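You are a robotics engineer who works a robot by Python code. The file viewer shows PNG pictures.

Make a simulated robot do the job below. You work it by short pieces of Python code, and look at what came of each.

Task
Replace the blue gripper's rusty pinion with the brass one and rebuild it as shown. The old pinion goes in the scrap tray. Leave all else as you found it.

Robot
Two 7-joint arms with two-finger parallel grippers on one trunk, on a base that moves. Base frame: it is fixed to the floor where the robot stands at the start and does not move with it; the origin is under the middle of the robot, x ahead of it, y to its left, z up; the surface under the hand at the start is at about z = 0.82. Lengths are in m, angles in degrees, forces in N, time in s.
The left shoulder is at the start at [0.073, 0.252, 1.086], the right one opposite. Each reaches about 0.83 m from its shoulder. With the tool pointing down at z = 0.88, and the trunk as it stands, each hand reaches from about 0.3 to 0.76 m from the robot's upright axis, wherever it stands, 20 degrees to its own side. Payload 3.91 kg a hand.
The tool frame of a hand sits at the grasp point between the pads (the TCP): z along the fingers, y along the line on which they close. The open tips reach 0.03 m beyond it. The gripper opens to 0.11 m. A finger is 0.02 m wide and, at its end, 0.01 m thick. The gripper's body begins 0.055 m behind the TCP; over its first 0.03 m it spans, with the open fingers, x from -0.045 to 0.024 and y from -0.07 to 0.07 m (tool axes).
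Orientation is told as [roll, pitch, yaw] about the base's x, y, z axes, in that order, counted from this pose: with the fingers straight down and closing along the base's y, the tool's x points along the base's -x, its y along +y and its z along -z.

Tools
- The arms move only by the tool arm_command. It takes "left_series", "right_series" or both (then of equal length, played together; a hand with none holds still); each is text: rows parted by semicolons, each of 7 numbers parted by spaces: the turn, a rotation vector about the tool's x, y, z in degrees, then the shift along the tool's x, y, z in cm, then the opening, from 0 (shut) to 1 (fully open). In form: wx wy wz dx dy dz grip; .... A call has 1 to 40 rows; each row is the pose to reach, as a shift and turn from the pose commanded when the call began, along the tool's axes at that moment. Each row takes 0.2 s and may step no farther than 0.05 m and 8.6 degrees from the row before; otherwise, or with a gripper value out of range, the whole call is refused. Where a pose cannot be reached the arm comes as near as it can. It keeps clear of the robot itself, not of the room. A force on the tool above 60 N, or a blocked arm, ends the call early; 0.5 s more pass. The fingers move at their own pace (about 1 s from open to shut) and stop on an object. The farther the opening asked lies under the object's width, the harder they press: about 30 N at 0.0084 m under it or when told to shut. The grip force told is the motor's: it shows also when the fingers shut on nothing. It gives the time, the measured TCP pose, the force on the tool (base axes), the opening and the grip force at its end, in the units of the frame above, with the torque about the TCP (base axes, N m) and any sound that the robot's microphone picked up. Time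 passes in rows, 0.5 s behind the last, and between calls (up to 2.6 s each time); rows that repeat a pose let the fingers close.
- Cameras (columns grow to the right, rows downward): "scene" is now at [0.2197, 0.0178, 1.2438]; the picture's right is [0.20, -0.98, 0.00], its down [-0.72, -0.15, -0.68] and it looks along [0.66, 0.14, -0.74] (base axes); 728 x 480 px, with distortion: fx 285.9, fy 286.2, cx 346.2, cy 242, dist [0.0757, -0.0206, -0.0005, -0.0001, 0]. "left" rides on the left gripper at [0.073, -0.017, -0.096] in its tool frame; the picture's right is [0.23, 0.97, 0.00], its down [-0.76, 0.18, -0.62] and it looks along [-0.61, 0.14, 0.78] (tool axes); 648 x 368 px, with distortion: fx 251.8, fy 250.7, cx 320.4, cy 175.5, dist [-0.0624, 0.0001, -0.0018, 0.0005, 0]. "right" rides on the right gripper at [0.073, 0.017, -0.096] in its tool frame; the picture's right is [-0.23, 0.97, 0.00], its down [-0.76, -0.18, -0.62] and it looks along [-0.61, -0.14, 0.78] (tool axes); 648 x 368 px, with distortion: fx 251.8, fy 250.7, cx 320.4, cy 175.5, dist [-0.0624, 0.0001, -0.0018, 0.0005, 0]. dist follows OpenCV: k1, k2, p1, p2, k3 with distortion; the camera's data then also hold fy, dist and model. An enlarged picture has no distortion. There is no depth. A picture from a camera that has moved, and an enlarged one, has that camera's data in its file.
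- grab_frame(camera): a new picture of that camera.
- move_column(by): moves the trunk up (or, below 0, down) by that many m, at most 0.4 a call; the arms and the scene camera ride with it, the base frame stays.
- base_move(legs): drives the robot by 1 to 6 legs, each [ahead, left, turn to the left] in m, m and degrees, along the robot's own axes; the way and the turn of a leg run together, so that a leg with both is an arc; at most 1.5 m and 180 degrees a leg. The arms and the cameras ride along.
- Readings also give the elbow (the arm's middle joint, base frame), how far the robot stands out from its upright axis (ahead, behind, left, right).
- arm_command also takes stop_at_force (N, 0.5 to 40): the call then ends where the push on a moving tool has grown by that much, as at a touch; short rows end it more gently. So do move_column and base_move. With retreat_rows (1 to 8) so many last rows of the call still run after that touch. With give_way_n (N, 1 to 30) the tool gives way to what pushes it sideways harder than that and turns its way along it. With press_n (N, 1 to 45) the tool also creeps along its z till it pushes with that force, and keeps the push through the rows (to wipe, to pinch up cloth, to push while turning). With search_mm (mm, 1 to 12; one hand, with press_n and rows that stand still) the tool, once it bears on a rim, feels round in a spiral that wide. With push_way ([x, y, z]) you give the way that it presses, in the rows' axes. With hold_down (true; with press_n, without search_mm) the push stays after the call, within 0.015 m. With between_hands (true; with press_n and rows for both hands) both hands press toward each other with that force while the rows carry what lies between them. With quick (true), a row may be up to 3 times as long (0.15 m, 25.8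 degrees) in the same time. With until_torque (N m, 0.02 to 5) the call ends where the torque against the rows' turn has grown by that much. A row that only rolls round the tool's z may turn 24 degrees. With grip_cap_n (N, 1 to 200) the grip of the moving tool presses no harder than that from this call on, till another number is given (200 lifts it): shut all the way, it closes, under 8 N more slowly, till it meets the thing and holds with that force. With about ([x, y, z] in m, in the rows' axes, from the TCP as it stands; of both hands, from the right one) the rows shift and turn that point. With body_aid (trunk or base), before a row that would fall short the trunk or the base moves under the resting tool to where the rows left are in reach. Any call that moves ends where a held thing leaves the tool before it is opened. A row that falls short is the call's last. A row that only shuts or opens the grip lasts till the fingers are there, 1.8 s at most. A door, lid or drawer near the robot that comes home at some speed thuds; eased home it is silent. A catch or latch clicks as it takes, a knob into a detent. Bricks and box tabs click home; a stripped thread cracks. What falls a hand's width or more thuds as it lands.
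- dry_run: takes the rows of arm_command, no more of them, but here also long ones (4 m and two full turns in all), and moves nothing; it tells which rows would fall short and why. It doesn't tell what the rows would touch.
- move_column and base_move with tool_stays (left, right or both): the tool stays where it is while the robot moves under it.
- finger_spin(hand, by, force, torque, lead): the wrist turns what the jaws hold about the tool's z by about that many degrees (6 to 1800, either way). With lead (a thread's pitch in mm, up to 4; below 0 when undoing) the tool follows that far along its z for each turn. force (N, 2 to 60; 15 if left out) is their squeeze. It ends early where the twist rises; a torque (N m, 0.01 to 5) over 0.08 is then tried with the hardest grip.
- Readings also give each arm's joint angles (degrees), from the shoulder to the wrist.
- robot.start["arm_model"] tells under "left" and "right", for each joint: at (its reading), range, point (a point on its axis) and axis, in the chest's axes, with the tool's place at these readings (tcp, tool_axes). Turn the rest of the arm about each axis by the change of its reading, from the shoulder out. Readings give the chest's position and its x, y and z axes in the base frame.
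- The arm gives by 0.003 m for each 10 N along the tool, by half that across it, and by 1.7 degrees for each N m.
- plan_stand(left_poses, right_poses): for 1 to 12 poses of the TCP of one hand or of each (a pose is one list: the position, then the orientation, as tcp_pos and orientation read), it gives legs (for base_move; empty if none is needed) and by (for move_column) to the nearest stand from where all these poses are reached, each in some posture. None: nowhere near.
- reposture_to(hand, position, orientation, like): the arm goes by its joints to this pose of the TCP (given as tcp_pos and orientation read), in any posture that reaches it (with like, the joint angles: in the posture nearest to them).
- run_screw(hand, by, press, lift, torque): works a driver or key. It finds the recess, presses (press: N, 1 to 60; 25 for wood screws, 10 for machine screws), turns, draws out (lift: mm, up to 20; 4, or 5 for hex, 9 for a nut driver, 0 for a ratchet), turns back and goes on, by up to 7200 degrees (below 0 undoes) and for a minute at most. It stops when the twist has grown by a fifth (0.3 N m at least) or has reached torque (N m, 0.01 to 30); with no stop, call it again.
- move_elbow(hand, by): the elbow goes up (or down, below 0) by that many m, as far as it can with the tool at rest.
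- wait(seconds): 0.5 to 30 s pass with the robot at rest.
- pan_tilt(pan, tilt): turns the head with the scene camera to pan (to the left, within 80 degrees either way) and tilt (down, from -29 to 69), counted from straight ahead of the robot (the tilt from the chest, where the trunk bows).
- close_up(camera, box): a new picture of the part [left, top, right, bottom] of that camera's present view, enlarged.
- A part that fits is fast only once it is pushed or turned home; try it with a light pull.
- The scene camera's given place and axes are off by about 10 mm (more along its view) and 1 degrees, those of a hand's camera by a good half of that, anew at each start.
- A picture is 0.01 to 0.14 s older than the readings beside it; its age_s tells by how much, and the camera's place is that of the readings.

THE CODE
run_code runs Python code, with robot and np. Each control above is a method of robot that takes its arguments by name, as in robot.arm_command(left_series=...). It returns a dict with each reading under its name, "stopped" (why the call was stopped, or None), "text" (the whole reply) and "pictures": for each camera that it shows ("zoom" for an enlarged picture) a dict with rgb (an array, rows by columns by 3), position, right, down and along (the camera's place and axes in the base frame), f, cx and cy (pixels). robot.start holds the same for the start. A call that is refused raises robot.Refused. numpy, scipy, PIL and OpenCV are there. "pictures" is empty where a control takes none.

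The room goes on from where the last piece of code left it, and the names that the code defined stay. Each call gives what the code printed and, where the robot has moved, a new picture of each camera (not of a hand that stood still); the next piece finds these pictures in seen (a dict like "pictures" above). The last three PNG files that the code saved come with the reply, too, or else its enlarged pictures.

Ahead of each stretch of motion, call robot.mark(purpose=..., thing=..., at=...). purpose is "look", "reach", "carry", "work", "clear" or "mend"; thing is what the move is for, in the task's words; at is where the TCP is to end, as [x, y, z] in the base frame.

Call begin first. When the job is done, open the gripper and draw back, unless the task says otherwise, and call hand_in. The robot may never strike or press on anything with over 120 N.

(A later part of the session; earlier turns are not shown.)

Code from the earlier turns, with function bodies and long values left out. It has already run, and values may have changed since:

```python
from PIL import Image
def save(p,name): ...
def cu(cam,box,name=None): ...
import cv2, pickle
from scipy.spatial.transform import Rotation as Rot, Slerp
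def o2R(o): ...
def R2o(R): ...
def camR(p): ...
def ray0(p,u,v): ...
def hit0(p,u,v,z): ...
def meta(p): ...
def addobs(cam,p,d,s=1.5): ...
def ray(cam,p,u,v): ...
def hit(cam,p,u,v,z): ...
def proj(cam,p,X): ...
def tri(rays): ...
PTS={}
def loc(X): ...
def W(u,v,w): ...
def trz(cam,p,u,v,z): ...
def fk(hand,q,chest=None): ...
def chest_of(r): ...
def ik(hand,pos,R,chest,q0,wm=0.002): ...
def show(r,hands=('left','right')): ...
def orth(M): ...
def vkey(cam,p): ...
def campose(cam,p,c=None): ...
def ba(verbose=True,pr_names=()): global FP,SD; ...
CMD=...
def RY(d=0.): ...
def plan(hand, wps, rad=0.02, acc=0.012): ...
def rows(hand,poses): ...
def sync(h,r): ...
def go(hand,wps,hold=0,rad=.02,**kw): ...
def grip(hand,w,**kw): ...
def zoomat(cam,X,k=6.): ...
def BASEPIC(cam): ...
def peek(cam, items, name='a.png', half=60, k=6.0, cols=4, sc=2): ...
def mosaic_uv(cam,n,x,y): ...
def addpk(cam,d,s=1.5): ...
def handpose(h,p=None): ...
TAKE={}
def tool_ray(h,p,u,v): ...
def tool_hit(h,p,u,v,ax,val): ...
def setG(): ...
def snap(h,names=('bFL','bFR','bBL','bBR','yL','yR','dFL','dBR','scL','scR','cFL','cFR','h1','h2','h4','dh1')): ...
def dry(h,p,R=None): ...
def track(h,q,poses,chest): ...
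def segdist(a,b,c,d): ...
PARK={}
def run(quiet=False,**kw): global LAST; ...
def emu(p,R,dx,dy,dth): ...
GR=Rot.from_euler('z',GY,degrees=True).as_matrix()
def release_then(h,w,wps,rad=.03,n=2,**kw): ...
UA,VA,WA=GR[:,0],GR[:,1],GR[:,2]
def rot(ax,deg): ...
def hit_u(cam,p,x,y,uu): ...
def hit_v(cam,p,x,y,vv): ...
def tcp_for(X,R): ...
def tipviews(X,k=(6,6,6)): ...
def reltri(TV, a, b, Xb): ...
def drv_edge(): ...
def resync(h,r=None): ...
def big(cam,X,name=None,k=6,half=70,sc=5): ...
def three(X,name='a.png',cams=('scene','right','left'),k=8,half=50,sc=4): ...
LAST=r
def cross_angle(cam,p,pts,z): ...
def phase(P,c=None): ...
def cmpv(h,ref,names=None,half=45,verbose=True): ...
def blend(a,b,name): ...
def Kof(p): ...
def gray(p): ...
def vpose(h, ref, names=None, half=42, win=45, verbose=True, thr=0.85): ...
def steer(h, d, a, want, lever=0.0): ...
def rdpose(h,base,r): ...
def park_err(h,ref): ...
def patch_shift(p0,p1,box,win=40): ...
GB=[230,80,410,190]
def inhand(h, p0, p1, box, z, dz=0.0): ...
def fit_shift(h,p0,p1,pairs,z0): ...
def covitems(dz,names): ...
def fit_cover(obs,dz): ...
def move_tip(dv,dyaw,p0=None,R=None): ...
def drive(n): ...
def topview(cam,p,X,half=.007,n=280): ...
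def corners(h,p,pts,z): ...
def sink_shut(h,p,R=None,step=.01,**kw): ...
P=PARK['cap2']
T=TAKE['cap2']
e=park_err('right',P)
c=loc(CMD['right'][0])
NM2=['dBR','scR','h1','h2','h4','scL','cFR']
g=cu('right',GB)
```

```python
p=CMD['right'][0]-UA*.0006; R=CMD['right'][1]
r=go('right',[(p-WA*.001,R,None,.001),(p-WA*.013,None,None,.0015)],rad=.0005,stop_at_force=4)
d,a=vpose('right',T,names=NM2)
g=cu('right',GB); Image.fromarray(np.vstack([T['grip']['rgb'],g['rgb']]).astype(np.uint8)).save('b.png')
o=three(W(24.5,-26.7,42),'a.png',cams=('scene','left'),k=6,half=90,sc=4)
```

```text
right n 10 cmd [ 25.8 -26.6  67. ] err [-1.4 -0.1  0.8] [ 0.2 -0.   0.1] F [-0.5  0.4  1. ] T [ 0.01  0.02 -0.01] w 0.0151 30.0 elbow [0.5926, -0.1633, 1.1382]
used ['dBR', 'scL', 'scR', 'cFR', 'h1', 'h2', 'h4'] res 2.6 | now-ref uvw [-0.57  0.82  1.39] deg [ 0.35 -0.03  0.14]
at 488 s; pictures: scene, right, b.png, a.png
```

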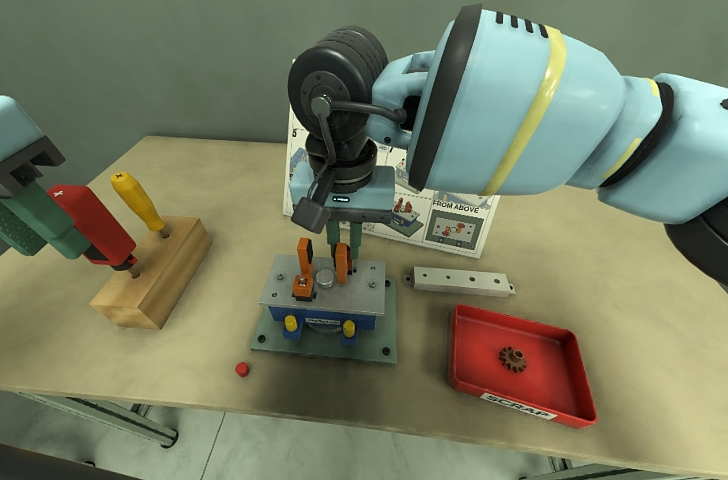

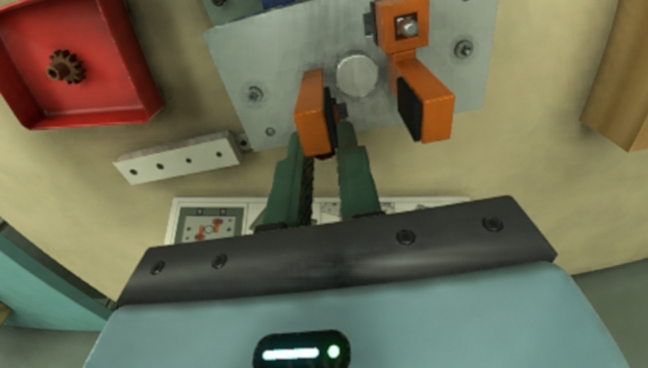

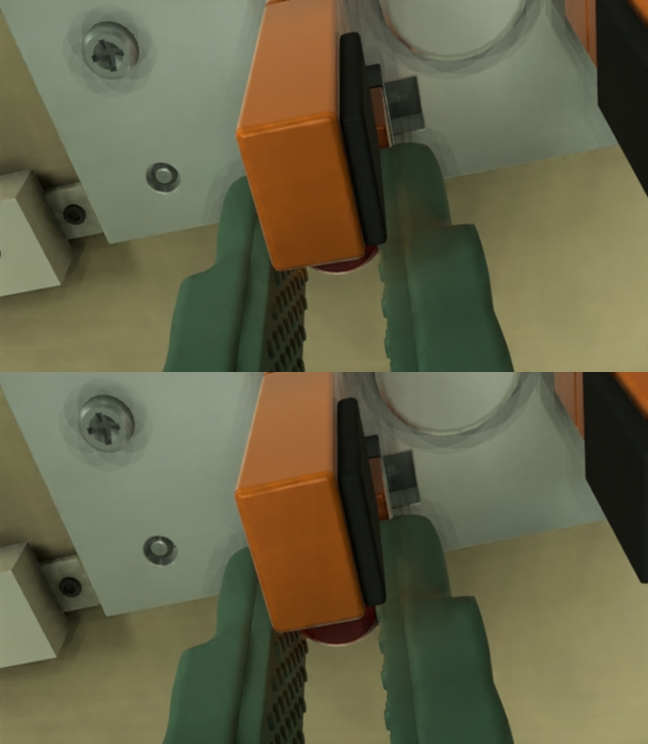

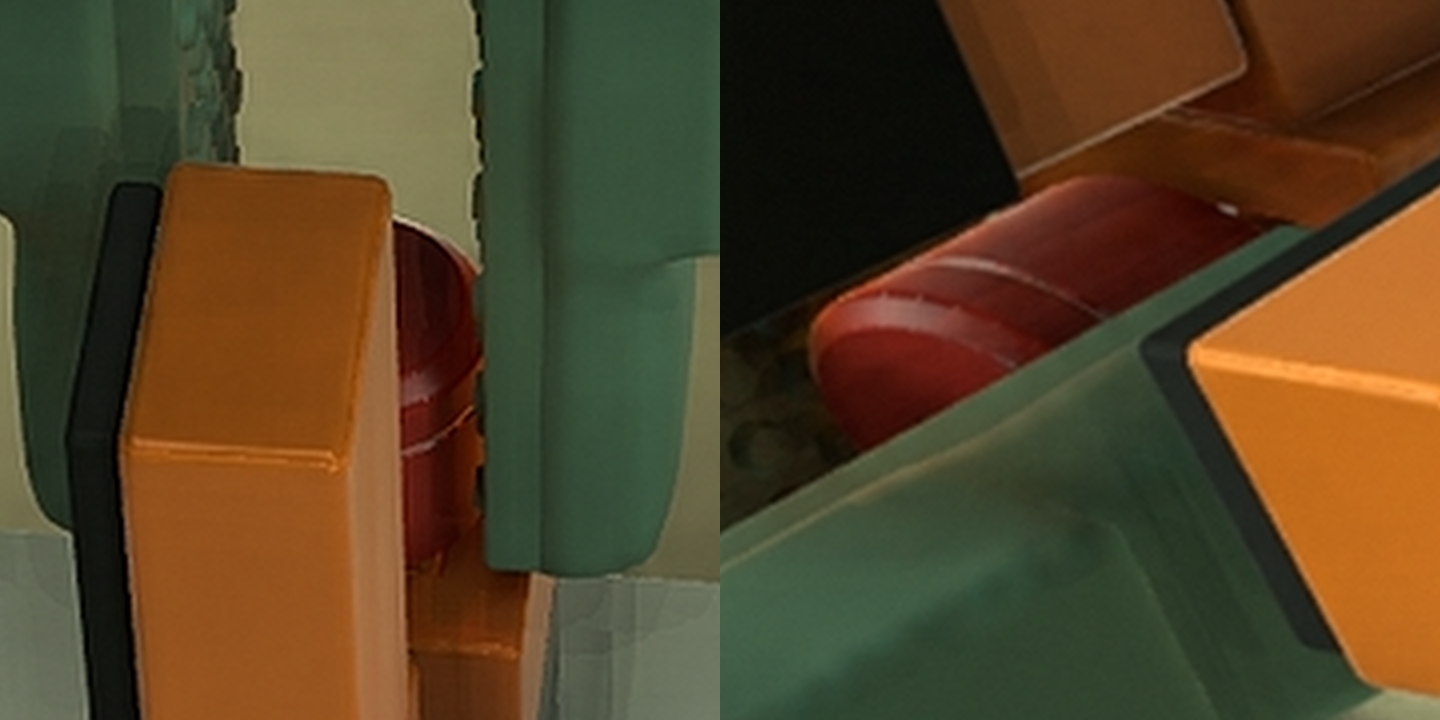

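```python
robot.mark(purpose='work',thing='red cap (press home)',at=list(map(float,W(26,-26.6,65))))
p=CMD['right'][0]+UA*.0004-VA*.0002
r=go('right',[(p-WA*.0085,None,None,.001)],stop_at_force=22)
d,a=vpose('right',T,names=NM2)
g=cu('right',GB); Image.fromarray(np.vstack([T['grip']['rgb'],g['rgb']]).astype(np.uint8)).save('b.png')
o=three(W(24.5,-26.7,42),'a.png',cams=('scene','left'),k=6,half=90,sc=4)
```

```text
right n 9 cmd [ 26.2 -26.8  58.5] err [-0.9 -0.   8.4] [ 0.3 -0.1  0.1] F [-0.2 -0.6 18. ] T [-0.06  0.09  0.04] w 0.0151 30.5 elbow [0.5925, -0.163, 1.1365]
  >> ['heard: snap']
used ['dBR', 'scL', 'scR', 'cFR', 'h1', 'h2', 'h4'] res 3.5 | now-ref uvw [-0.37  0.6   0.07] deg [ 0.49 -0.21  0.12]
at 490 s; pictures: scene, b.png, a.png
```

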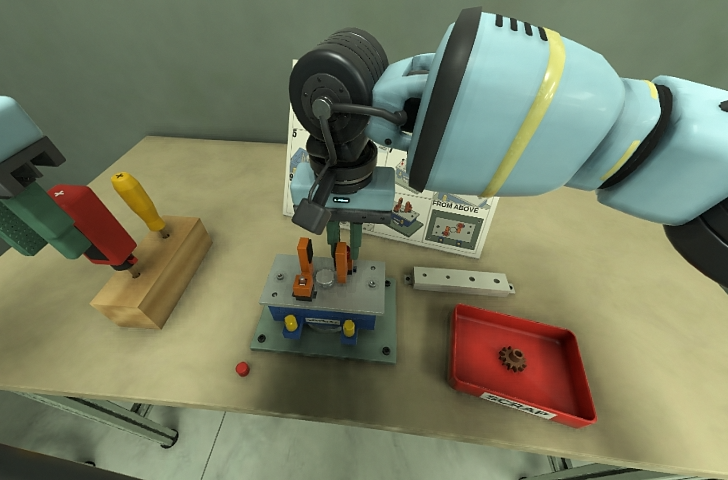

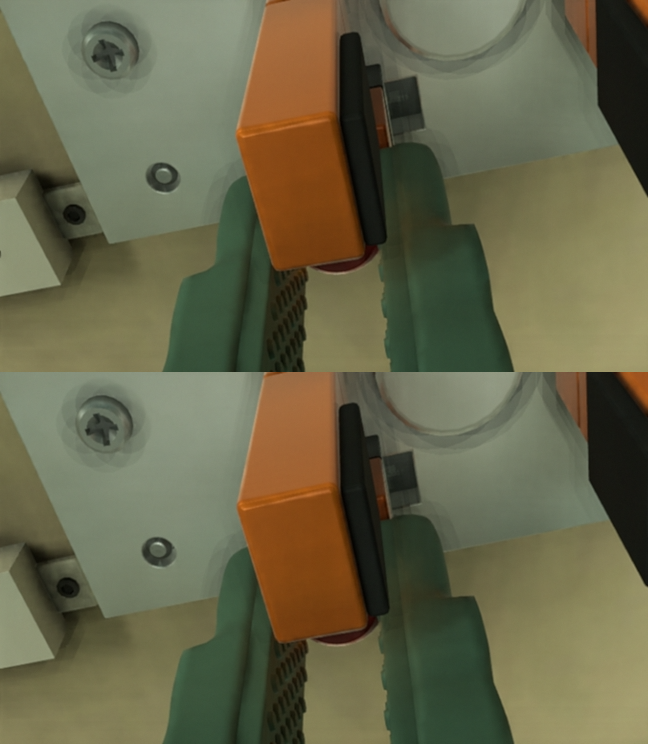

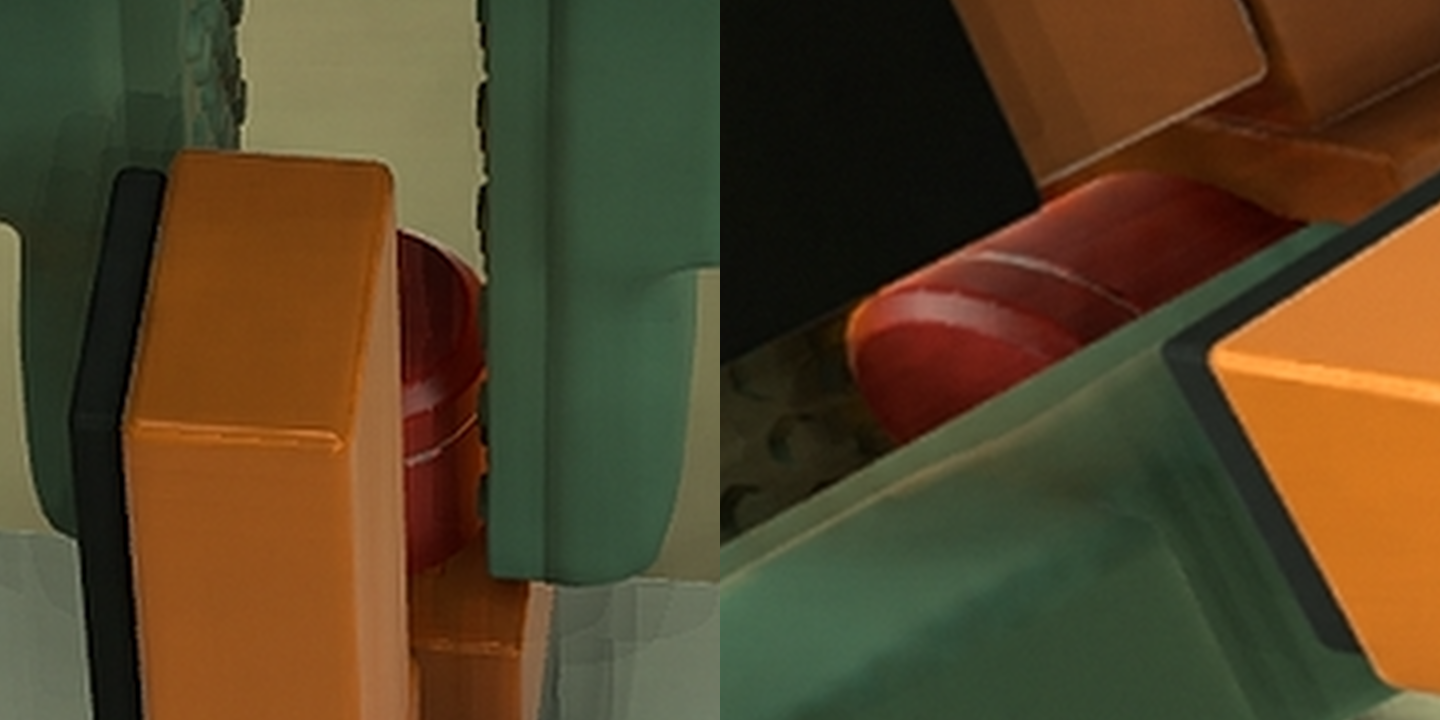

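```python
robot.mark(purpose='work',thing='red cap (light pull to check)',at=list(map(float,W(26.2,-26.8,67))))
r=go('right',[(CMD['right'][0]+WA*.0087,None,None,.003)],hold=3)
print(r['text'])
d,a=vpose('right',T,names=NM2)
```

```text
right n 6 cmd [ 26.2 -26.8  67.2] err [-1.   1.  -1.4] [ 0.1 -0.1  0.1] F [-0.2  0.9 -1.6] T [-0.04 -0.04  0.04] w 0.0151 29.9 elbow [0.593, -0.1598, 1.1376]
time_s: 491.0
left_tcp_pos: [0.4562, 0.3716, 1.0774]
left_orientation: [0.2, 0.0, 13.8]
left_wrist_force: [0.6, -0.3, 0.5]
left_mean force: [-0.35, 0.09, -0.24]
left_ft_torque: [0.0, -0.05, -0.01]
left_grip_width: 0.0307
left_finger_force: 0.0
left_joint angles: [149.2, 73.1, -85.6, 129.5, 117.9, -108.7, 66.9]
left_elbow: [0.2616, 0.583, 1.1578]
right_tcp_pos: [0.619, 0.1449, 0.9742]
right_orientation: [0.1, -0.1, 13.9]
right_wrist_force: [-0.4, 0.8, -1.6]
right_mean force: [-0.1, 0.28, -1.59]
right_ft_torque: [-0.03, -0.05, 0.04]
right_grip_width: 0.0151
right_finger_force: 29.9
right_joint angles: [127.3, 0.4, -86.2, 82.5, -83.5, 94.5, -103.1]
right_elbow: [0.593, -0.1598, 1.1376]
right joints allow a turn about the tool's z of: [280.0, -70.0]
trunk travel left (down, up): [-0.355, 0.159]
robot x, y, heading: [0.1622, 0.0013, 8.4]
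stands out: [0.518, 0.304, 0.629, 0.308]
chest position: [0.2184, 0.0102, 1.1032]
chest axes: [[0.8552, 0.1241, -0.5033], [-0.1436, 0.9896, 0.0], [0.4981, 0.0723, 0.8641]]
head pan, tilt: [11.5, 47.4]
used ['dBR', 'scL', 'scR', 'cFR', 'h1', 'h2', 'h4'] res 3.3 | now-ref uvw [-0.29  0.62  0.63] deg [ 0.29 -0.09  0.12]
at 491 s; pictures: scene, 1372_zoom.png, 1373_zoom.png, 1374_zoom.png
```

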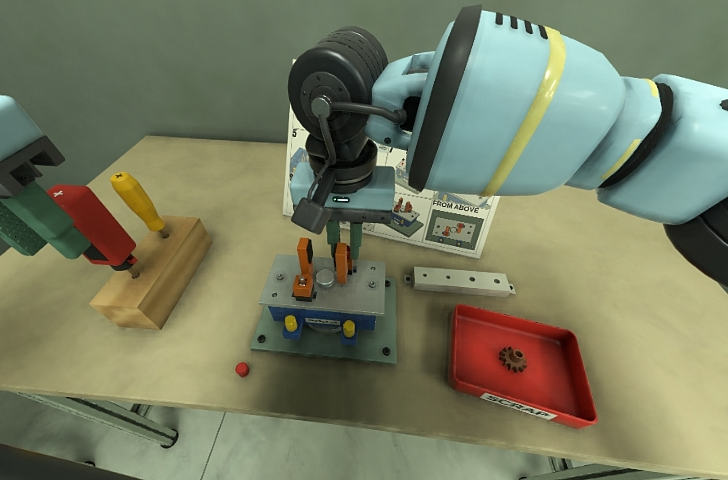

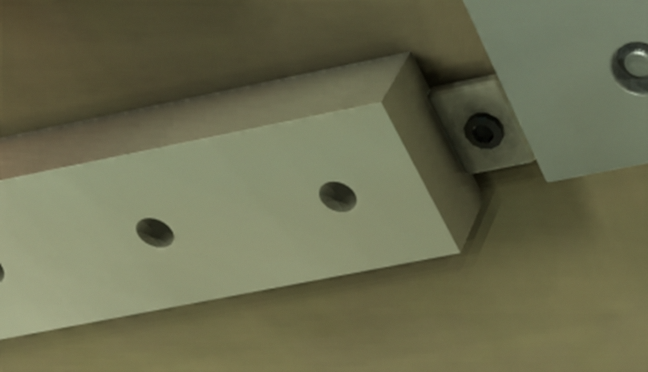

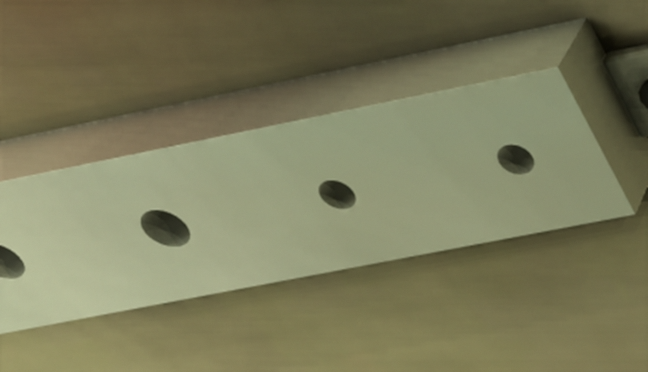

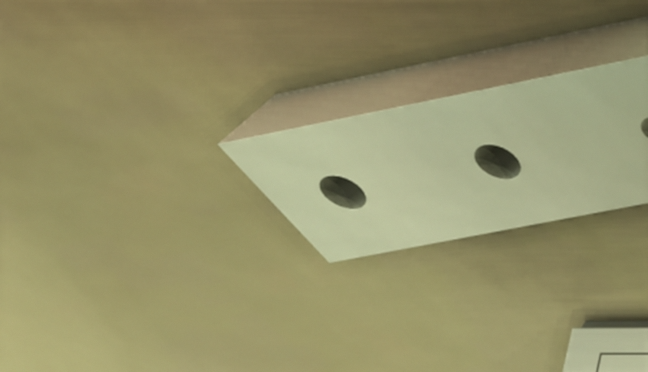

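```python
P=PARK['cap1']; T=TAKE['cap1']; print(P.keys(),T.keys()); print(loc(P['cmd'][0]),loc(T['cmd'][0]),list(T.get('z',{}).keys()))
print(np.degrees(Rot.from_matrix(P['cmd'][1]@RY().T).as_rotvec()).round(2),np.degrees(Rot.from_matrix(T['cmd'][1]@RY().T).as_rotvec()).round(2))
print(loc(PTS['cap1p']))
Image.fromarray(np.vstack([P['grip']['rgb'],T['grip']['rgb']]).astype(np.uint8)).save('a.png')
o=three(PTS['cap1p'],'b.png',cams=('scene','left'),k=6,half=70,sc=4)
pl=plan('left',[(W(-104.5,110,70),RY(),.030,.045),(W(-104.5,110,-57),None,None,.03)],rad=.05)
print(robot.dry_run(left_series=rows('left',pl))['text'])
print(P['r']['left_elbow'],P['r']['left_joint angles'],P['r']['robot x, y, heading'])
```

```text
dict_keys(['cmd', 'base', 'r', 'z', 'grip']) dict_keys(['cmd', 'base', 'r', 'z', 'grip'])
[-101.9335  110.0731  -55.9788] [-23.6072  25.6117  66.4212] ['bFL', 'bBL', 'bBR', 'yL', 'yR', 'dFL', 'dBR', 'scL', 'scR', 'cFL', 'cFR', 'h1', 'h2', 'h4', 'dh1']
[ 0.    0.   -0.11] [ 0.    0.   -0.11]
[-104.3764  109.6603  -78.0211]
every row is in reach
[0.3724, 0.54, 1.0703] [116.6, 64.7, -96.5, 143.1, 80.7, -85.2, 92.3] [0.1318, -0.0024, 0.2]
at 491 s; pictures: scene, a.png, b.png
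```

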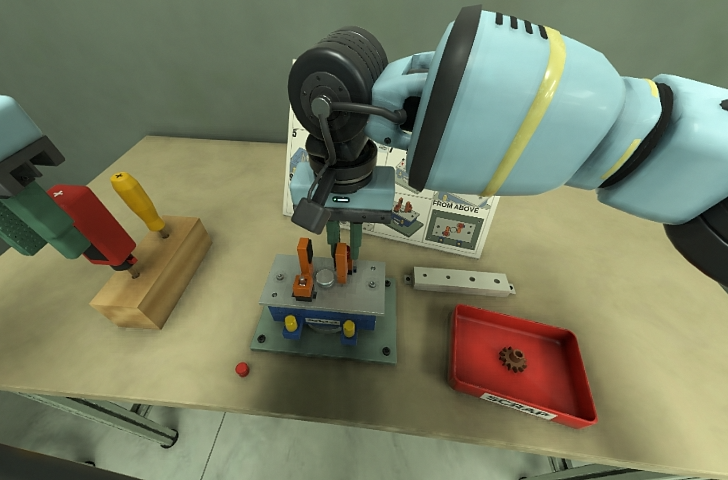

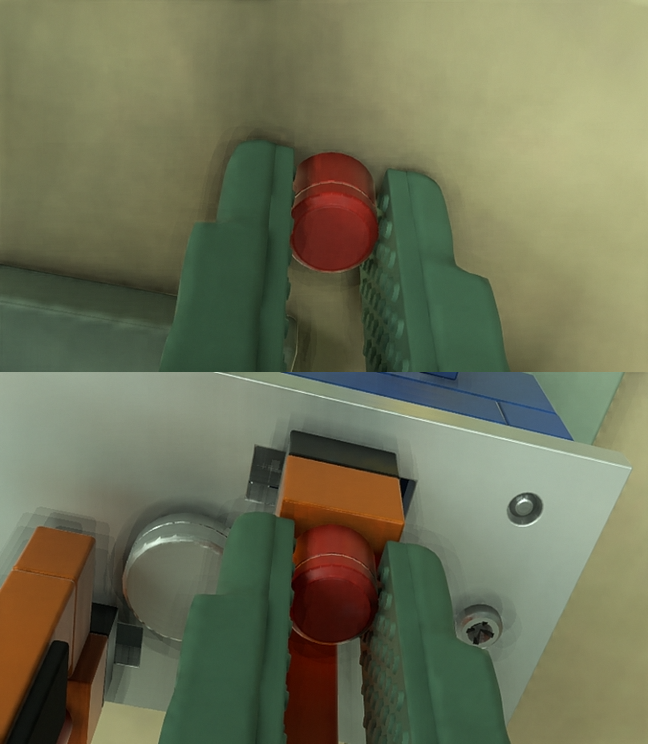

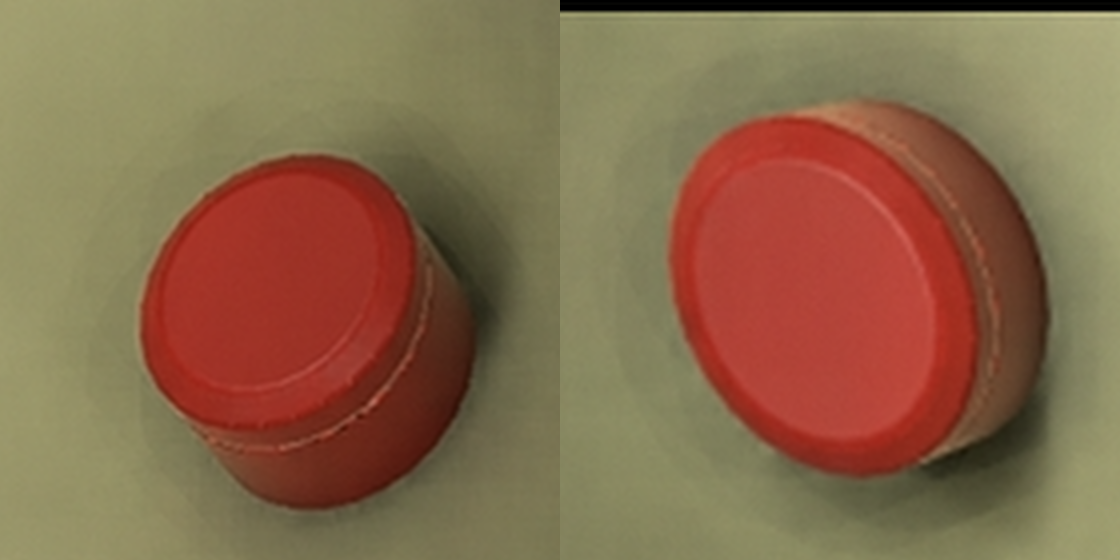

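```python
h='right'; p,R,g=CMD[h]; c=loc(p); CMD[h][2]=.028/.11
pr=[(p,R,.028/.11)]*2+plan(h,[(W(c[0]+2,c[1],110),None,None,.03),(W(-10,-190,145),None,.05,.045)],rad=.02)
pl=plan('left',[(W(-104,110,95),RY(),.030,.04),(W(-104,110,0),None,None,.03)],rad=.05)
print(len(pr),len(pl))
robot.mark(purpose='reach',thing='second red cap',at=list(map(float,W(-104,110,-56))))
r=run(right=pr,left=[tuple(CMD['left'])]*3+pl)
def fore_clear(r):
    e=np.array(r['left_elbow']); w=np.array(r['left_tcp_pos'])+[0,0,.25]; D=W(-1.5,300,135)
    t=np.linspace(0,1,50)[:,None]; Q=e+(w-e)*t; dd=np.hypot(np.linalg.norm(Q[:,:2]-D[:2],axis=1),np.maximum(Q[:,2]-D[2],0)); print('forearm axis to driver',dd.min().round(3),r['left_joint angles'])
fore_clear(r)
```

```text
11 10
left n 13 cmd [-104.  110.    0.] err [-0.2  2.  -0.6] [0.2 0.  0. ] F [-0.8  0.3 -0.4] T [ 0.    0.01 -0.03] w 0.0307 0.1 elbow [0.3783, 0.5424, 1.1265]
right n 13 cmd [ -10. -190.  145.] err [-0.7  1.2  1.1] [0.  0.  0.2] F [-0.8 -0.1  0.7] T [-0.01 -0.01  0.  ] w 0.05 0.0 elbow [0.5801, -0.3189, 1.175]
forearm axis to driver 0.144 [130.4, 54.1, -98.9, 142.7, 93.0, -85.1, 93.5]
at 495 s; pictures: scene, right, left
```

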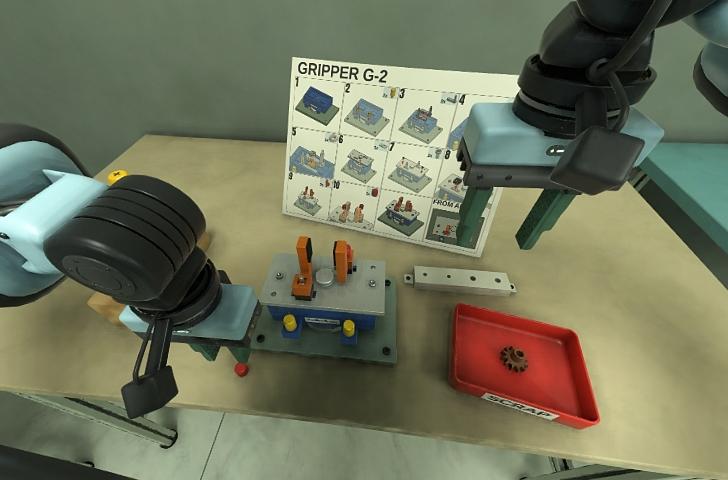

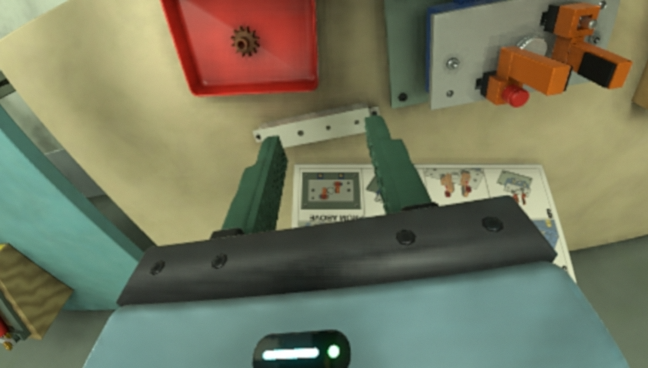

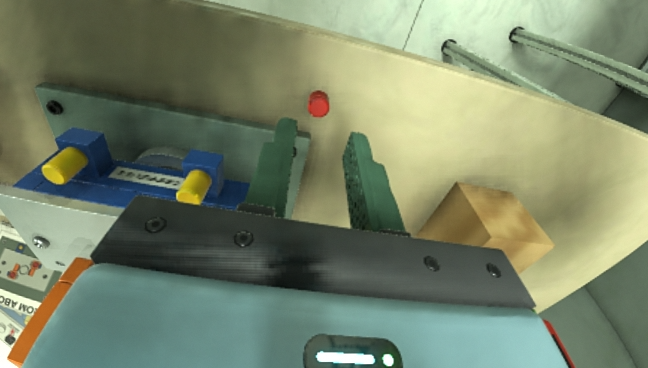

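```python
o=three(PTS['cap1p'],'b.png',cams=('scene','left'),k=6,half=70,sc=4)
g=cu('left',GB)
Image.fromarray(cv2.resize(np.asarray(P['grip']['rgb']).astype(np.uint8)[130:290,250:410],(640,640),interpolation=cv2.INTER_LANCZOS4)).save('a.png')
print(loc(handpose('left')[0]), loc(np.array(LAST['left_tcp_pos'])))
print(loc(handpose('left',P['base'])[0]),loc(np.array(P['r']['left_tcp_pos'])))
```

```text
[-103.5595  111.4708   -0.0291] [-104.1949  111.98     -0.5788]
[-103.5072  109.464   -57.8302] [-102.0543  110.6318  -55.8788]
at 495 s; pictures: b.png, a.png
```

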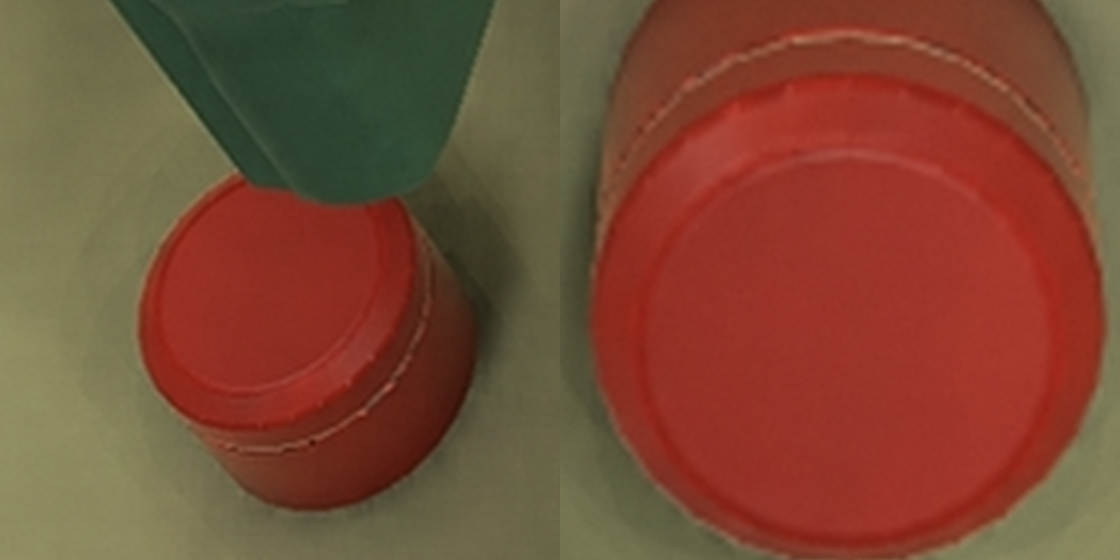

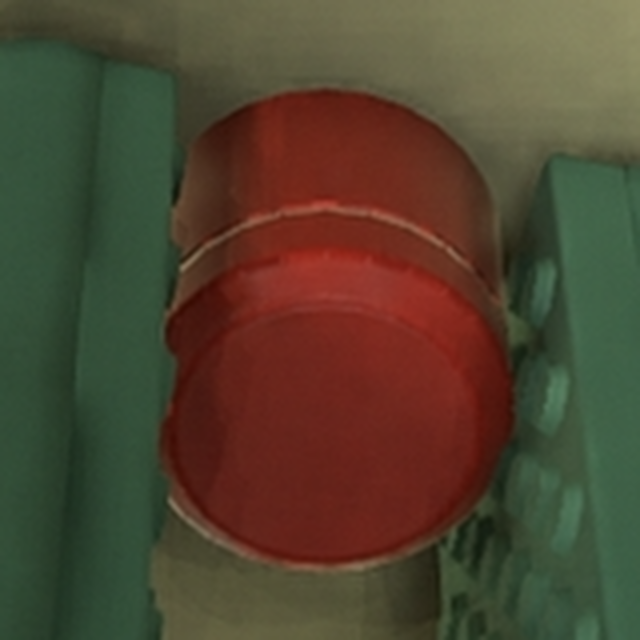

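```python
for zr,dz in [(.021,.0565),(.021,.058),(.022,.056)]:
    a0=tool_hit('left',P['grip'],332,238,2,zr); w0=np.linalg.norm(tool_hit('left',P['grip'],293.8,238,2,zr)-tool_hit('left',P['grip'],370,238,2,zr))
    a1=tool_hit('left',o['left'],287,345,2,zr+dz); w1=np.linalg.norm(tool_hit('left',o['left'],85,345,2,zr+dz)-tool_hit('left',o['left'],492,345,2,zr+dz))
    print(a0.round(2),w0.round(2),a1.round(2),w1.round(2))
print(loc(tri([ray('scene',o['scene'],270,280),ray('left',o['left'],287,345)])))
```

```text
[-0.64  0.58 21.  ] 13.06 [-1.03 -1.46 77.5 ] 12.76
[-0.64  0.58 21.  ] 13.06 [-1.67 -1.31 79.  ] 12.87
[-1.27  0.74 22.  ] 13.17 [-1.24 -1.41 78.  ] 12.8
[-104.2249  109.8016  -75.8258]
at 495 s; pictures: none, as the robot has not moved
```

```python
ps=plan('left',[(W(-103.7,108.3,-35),None,None,.025),(W(-103.7,108.3,-56.2),None,None,.012)],rad=.01); ps+=[(ps[-1][0],ps[-1][1],0.)]
r=run(left=ps); fore_clear(r)
g=cu('left',GB); e=park_err('left',P); print((e@GR*1000).round(2))
Image.fromarray(np.vstack([P['grip']['rgb'],g['rgb']]).astype(np.uint8)).save('a.png')
oo=inhand('left',P['grip'],g,[300,175,370,280],.021)
blend(P['grip'],g,'b.png')
```

```text
left n 6 cmd [-103.7  108.3  -56.2] err [-0.3  2.   0.3] [0.2 0.  0. ] F [-0.4 -0.9 -0.4] T [0.01 0.01 0.02] w 0.0151 30.0 elbow [0.3828, 0.5417, 1.0937]
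forearm axis to driver 0.119 [123.2, 52.9, -105.1, 141.6, 81.0, -80.9, 94.7]
[-0.53  0.71 -0.05]
px [-0.9  3.7] 0.94 tool shift [-0.75  0.03  0.  ]
at 496 s; pictures: scene, left, a.png, b.png
```

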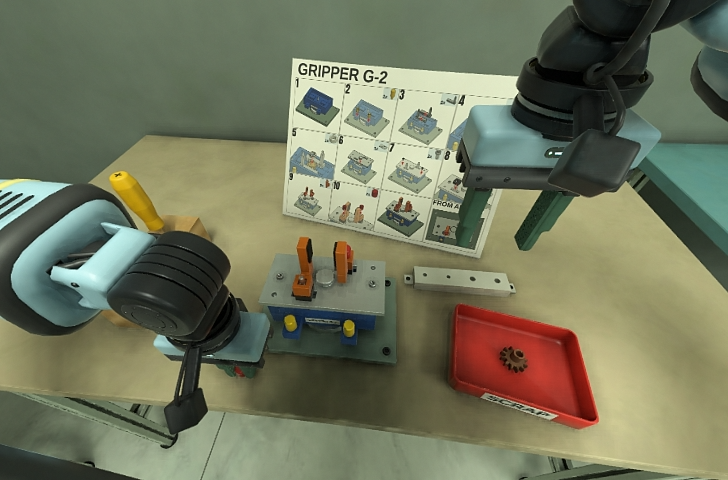

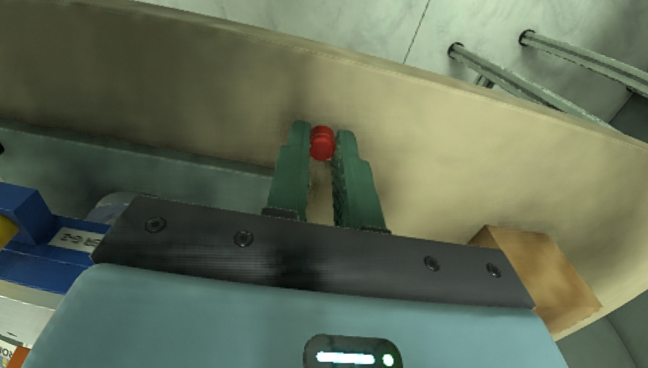

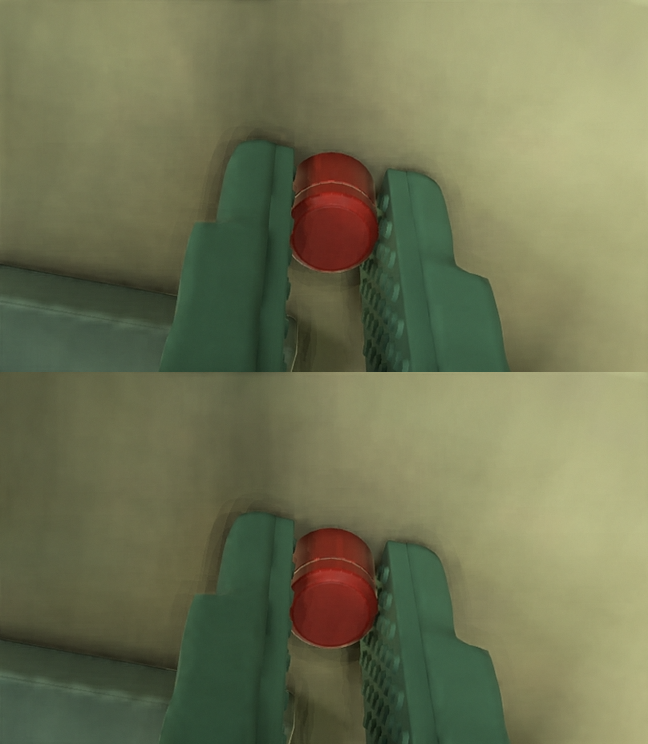

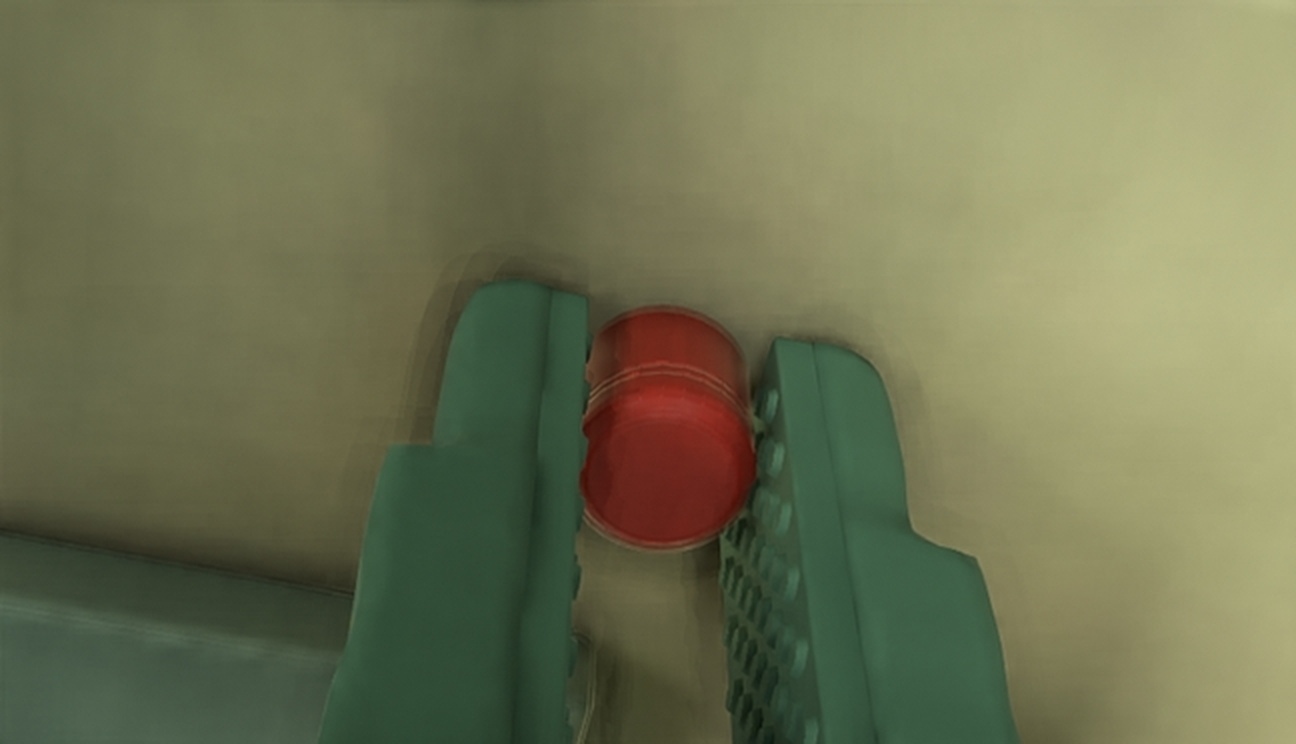

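```python
G_cap1=g
robot.mark(purpose='carry',thing='second red cap onto its pin',at=list(map(float,W(-25.3,23.8,66))))
r=go('left',[(W(-103.7,108.3,88),None,None,.045),(W(-30,28,95),None,None,.04),(W(-25.3,23.3,81),None,None,.010)],rad=.035); fore_clear(r)
NM3=['bFL','yL','yR','dFL','dBR','scL','scR','cFL','cFR','h1','h2']
d,a=vpose('left',T,names=NM3)
g=cu('left',GB); Image.fromarray(np.vstack([T['grip']['rgb'],g['rgb']]).astype(np.uint8)).save('b.png')
o=three(W(-25.5,23.7,42),'a.png',cams=('scene','right'),k=6,half=90,sc=4)
```

```text
left n 11 cmd [-25.3  23.3  81. ] err [ 0.3  1.4 -1.1] [0.2 0.  0. ] F [-0.3  0.1 -0.6] T [ 0.   -0.02  0.01] w 0.015 29.9 elbow [0.4498, 0.47, 1.1714]
forearm axis to driver 0.144 [137.3, 35.6, -92.7, 118.7, 105.4, -89.9, 88.2]
used ['bFL', 'yR', 'dFL', 'dBR', 'scR', 'cFL', 'cFR', 'h1', 'h2'] res 2.4 | now-ref uvw [-1.18 -1.95 13.  ] deg [0.3  0.04 0.22]
at 499 s; pictures: scene, left, b.png, a.png
```

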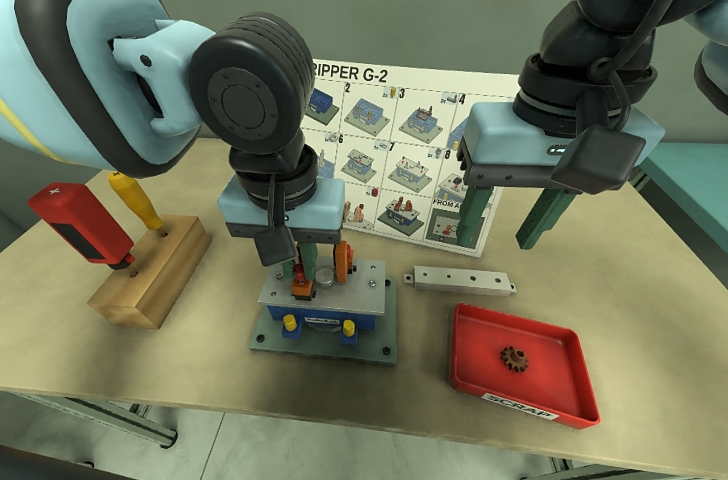

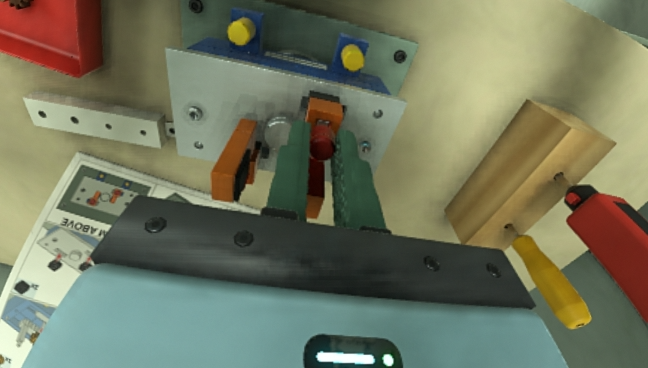

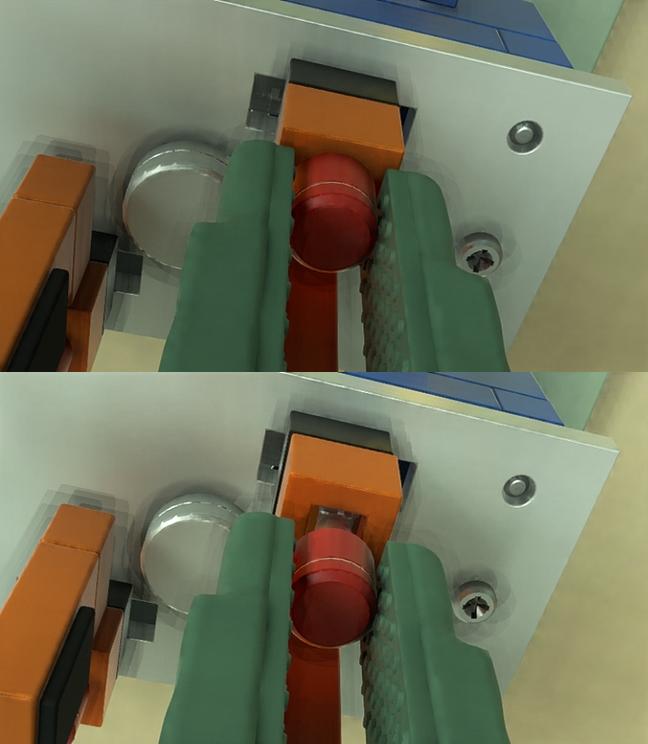

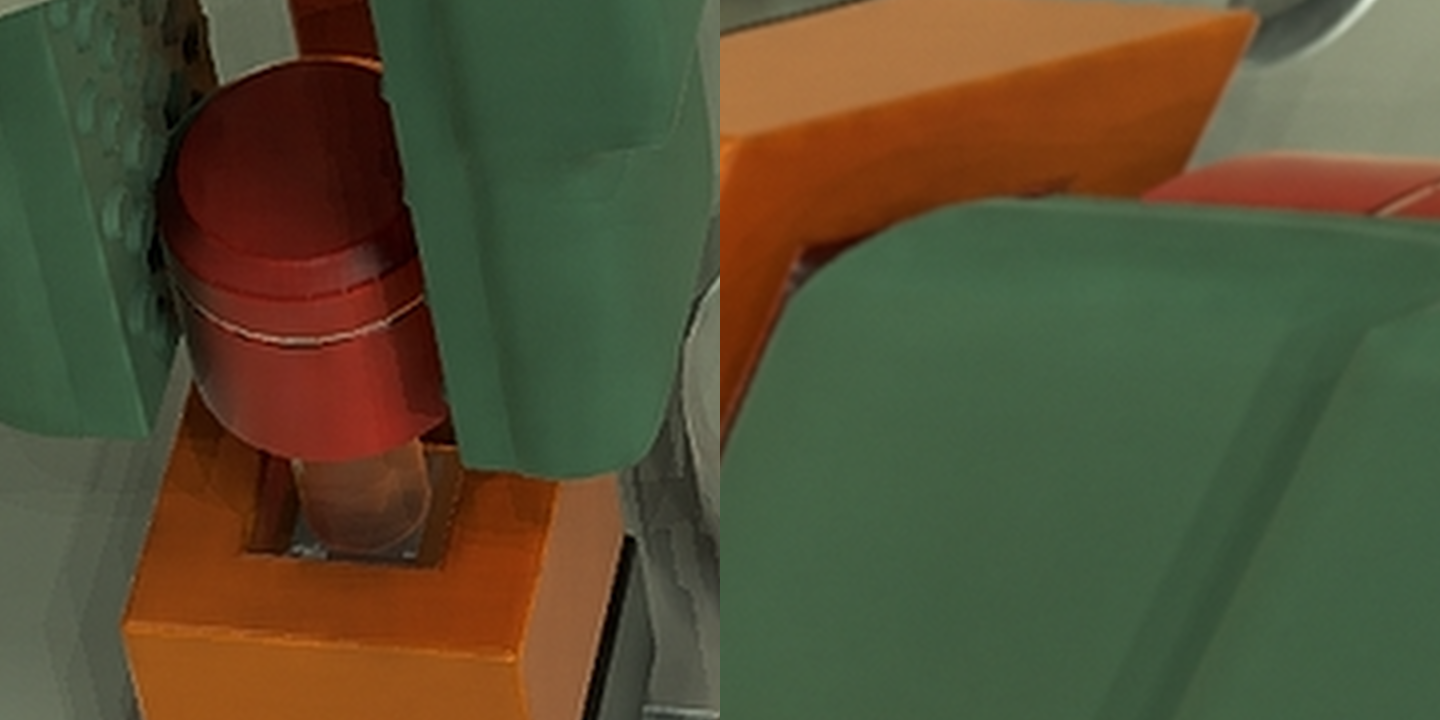

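```python
p=CMD['left'][0]+UA*.0003; R=CMD['left'][1]
r=go('left',[(p-WA*.001,R,None,.001),(p-WA*.012,None,None,.0015)],rad=.0005,stop_at_force=4)
d,a=vpose('left',T,names=NM3)
g=cu('left',GB); Image.fromarray(np.vstack([T['grip']['rgb'],g['rgb']]).astype(np.uint8)).save('b.png')
o=three(W(-25.5,23.7,42),'a.png',cams=('scene','right'),k=6,half=90,sc=4)
```

```text
left n 9 cmd [-25.   23.3  69. ] err [ 0.7  2.1 -2.6] [0.2 0.  0. ] F [0.6 0.6 0. ] T [-0.02 -0.04  0.04] w 0.015 30.4 elbow [0.4472, 0.4696, 1.1704]
used ['bFL', 'yR', 'dFL', 'dBR', 'scL', 'scR', 'cFL', 'cFR', 'h1', 'h2'] res 2.1 | now-ref uvw [-0.74 -1.31  0.71] deg [ 0.27 -0.    0.23]
at 501 s; pictures: scene, left, b.png, a.png
```

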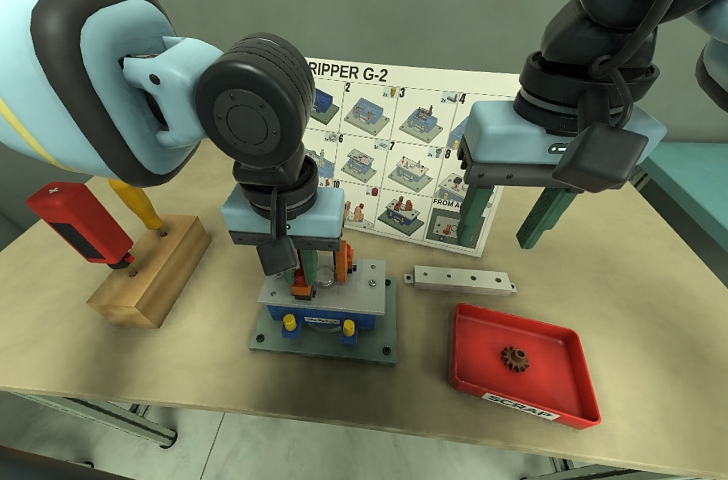

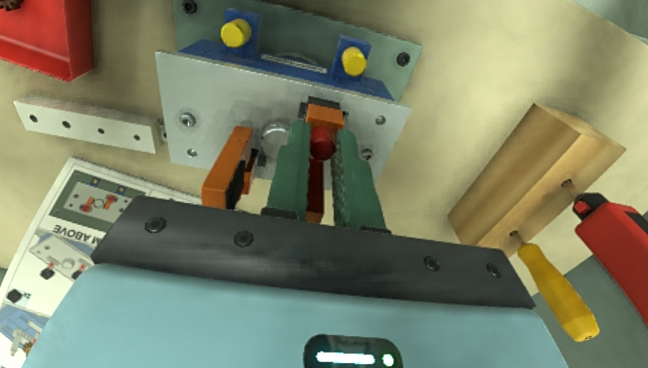

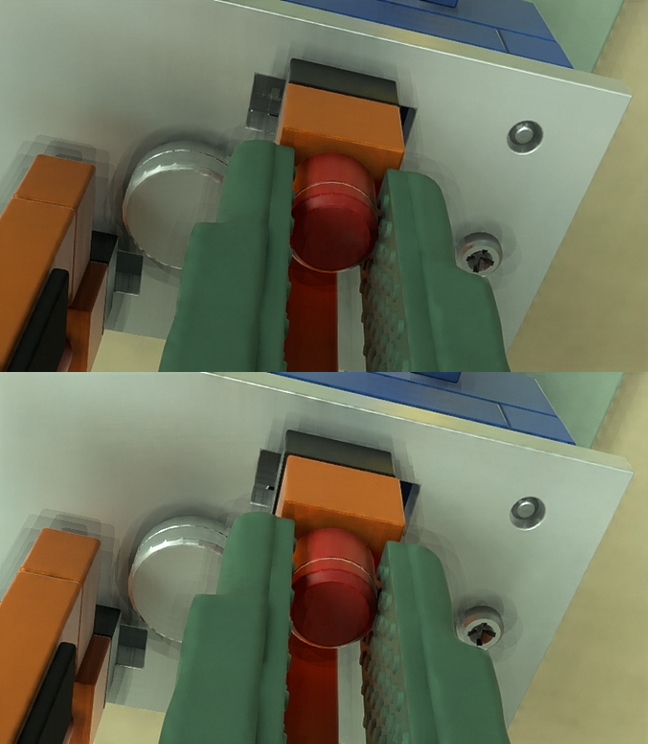

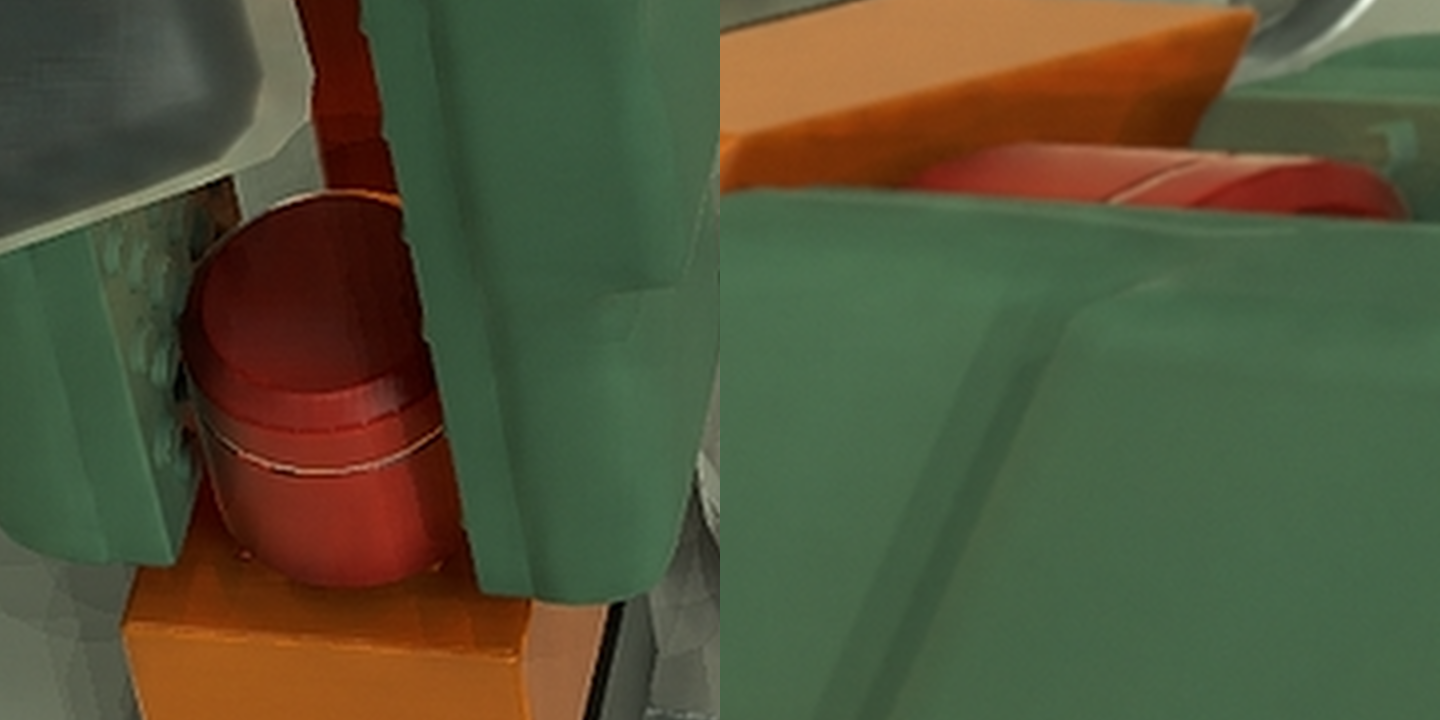

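```python
robot.mark(purpose='work',thing='second red cap (press home)',at=list(map(float,W(-25,23.3,66))))
r=go('left',[(CMD['left'][0]-WA*.008,None,None,.001)],stop_at_force=22)
d,a=vpose('left',T,names=NM3)
g=cu('left',GB); Image.fromarray(np.vstack([T['grip']['rgb'],g['rgb']]).astype(np.uint8)).save('b.png')
```

```text
left n 8 cmd [-25.   23.3  61. ] err [-0.6  1.8  5.1] [ 0.2 -0.1  0. ] F [ 0.2  6.1 17.6] T [ 0.1   0.08 -0.01] w 0.015 30.0 elbow [0.4495, 0.4718, 1.1707]
  >> ['heard: snap']
used ['bFL', 'yR', 'dFL', 'dBR', 'scL', 'scR', 'cFL', 'cFR', 'h1', 'h2'] res 2.3 | now-ref uvw [-1.26 -1.64 -0.43] deg [ 0.23 -0.22  0.27]
at 503 s; pictures: scene, b.png
```

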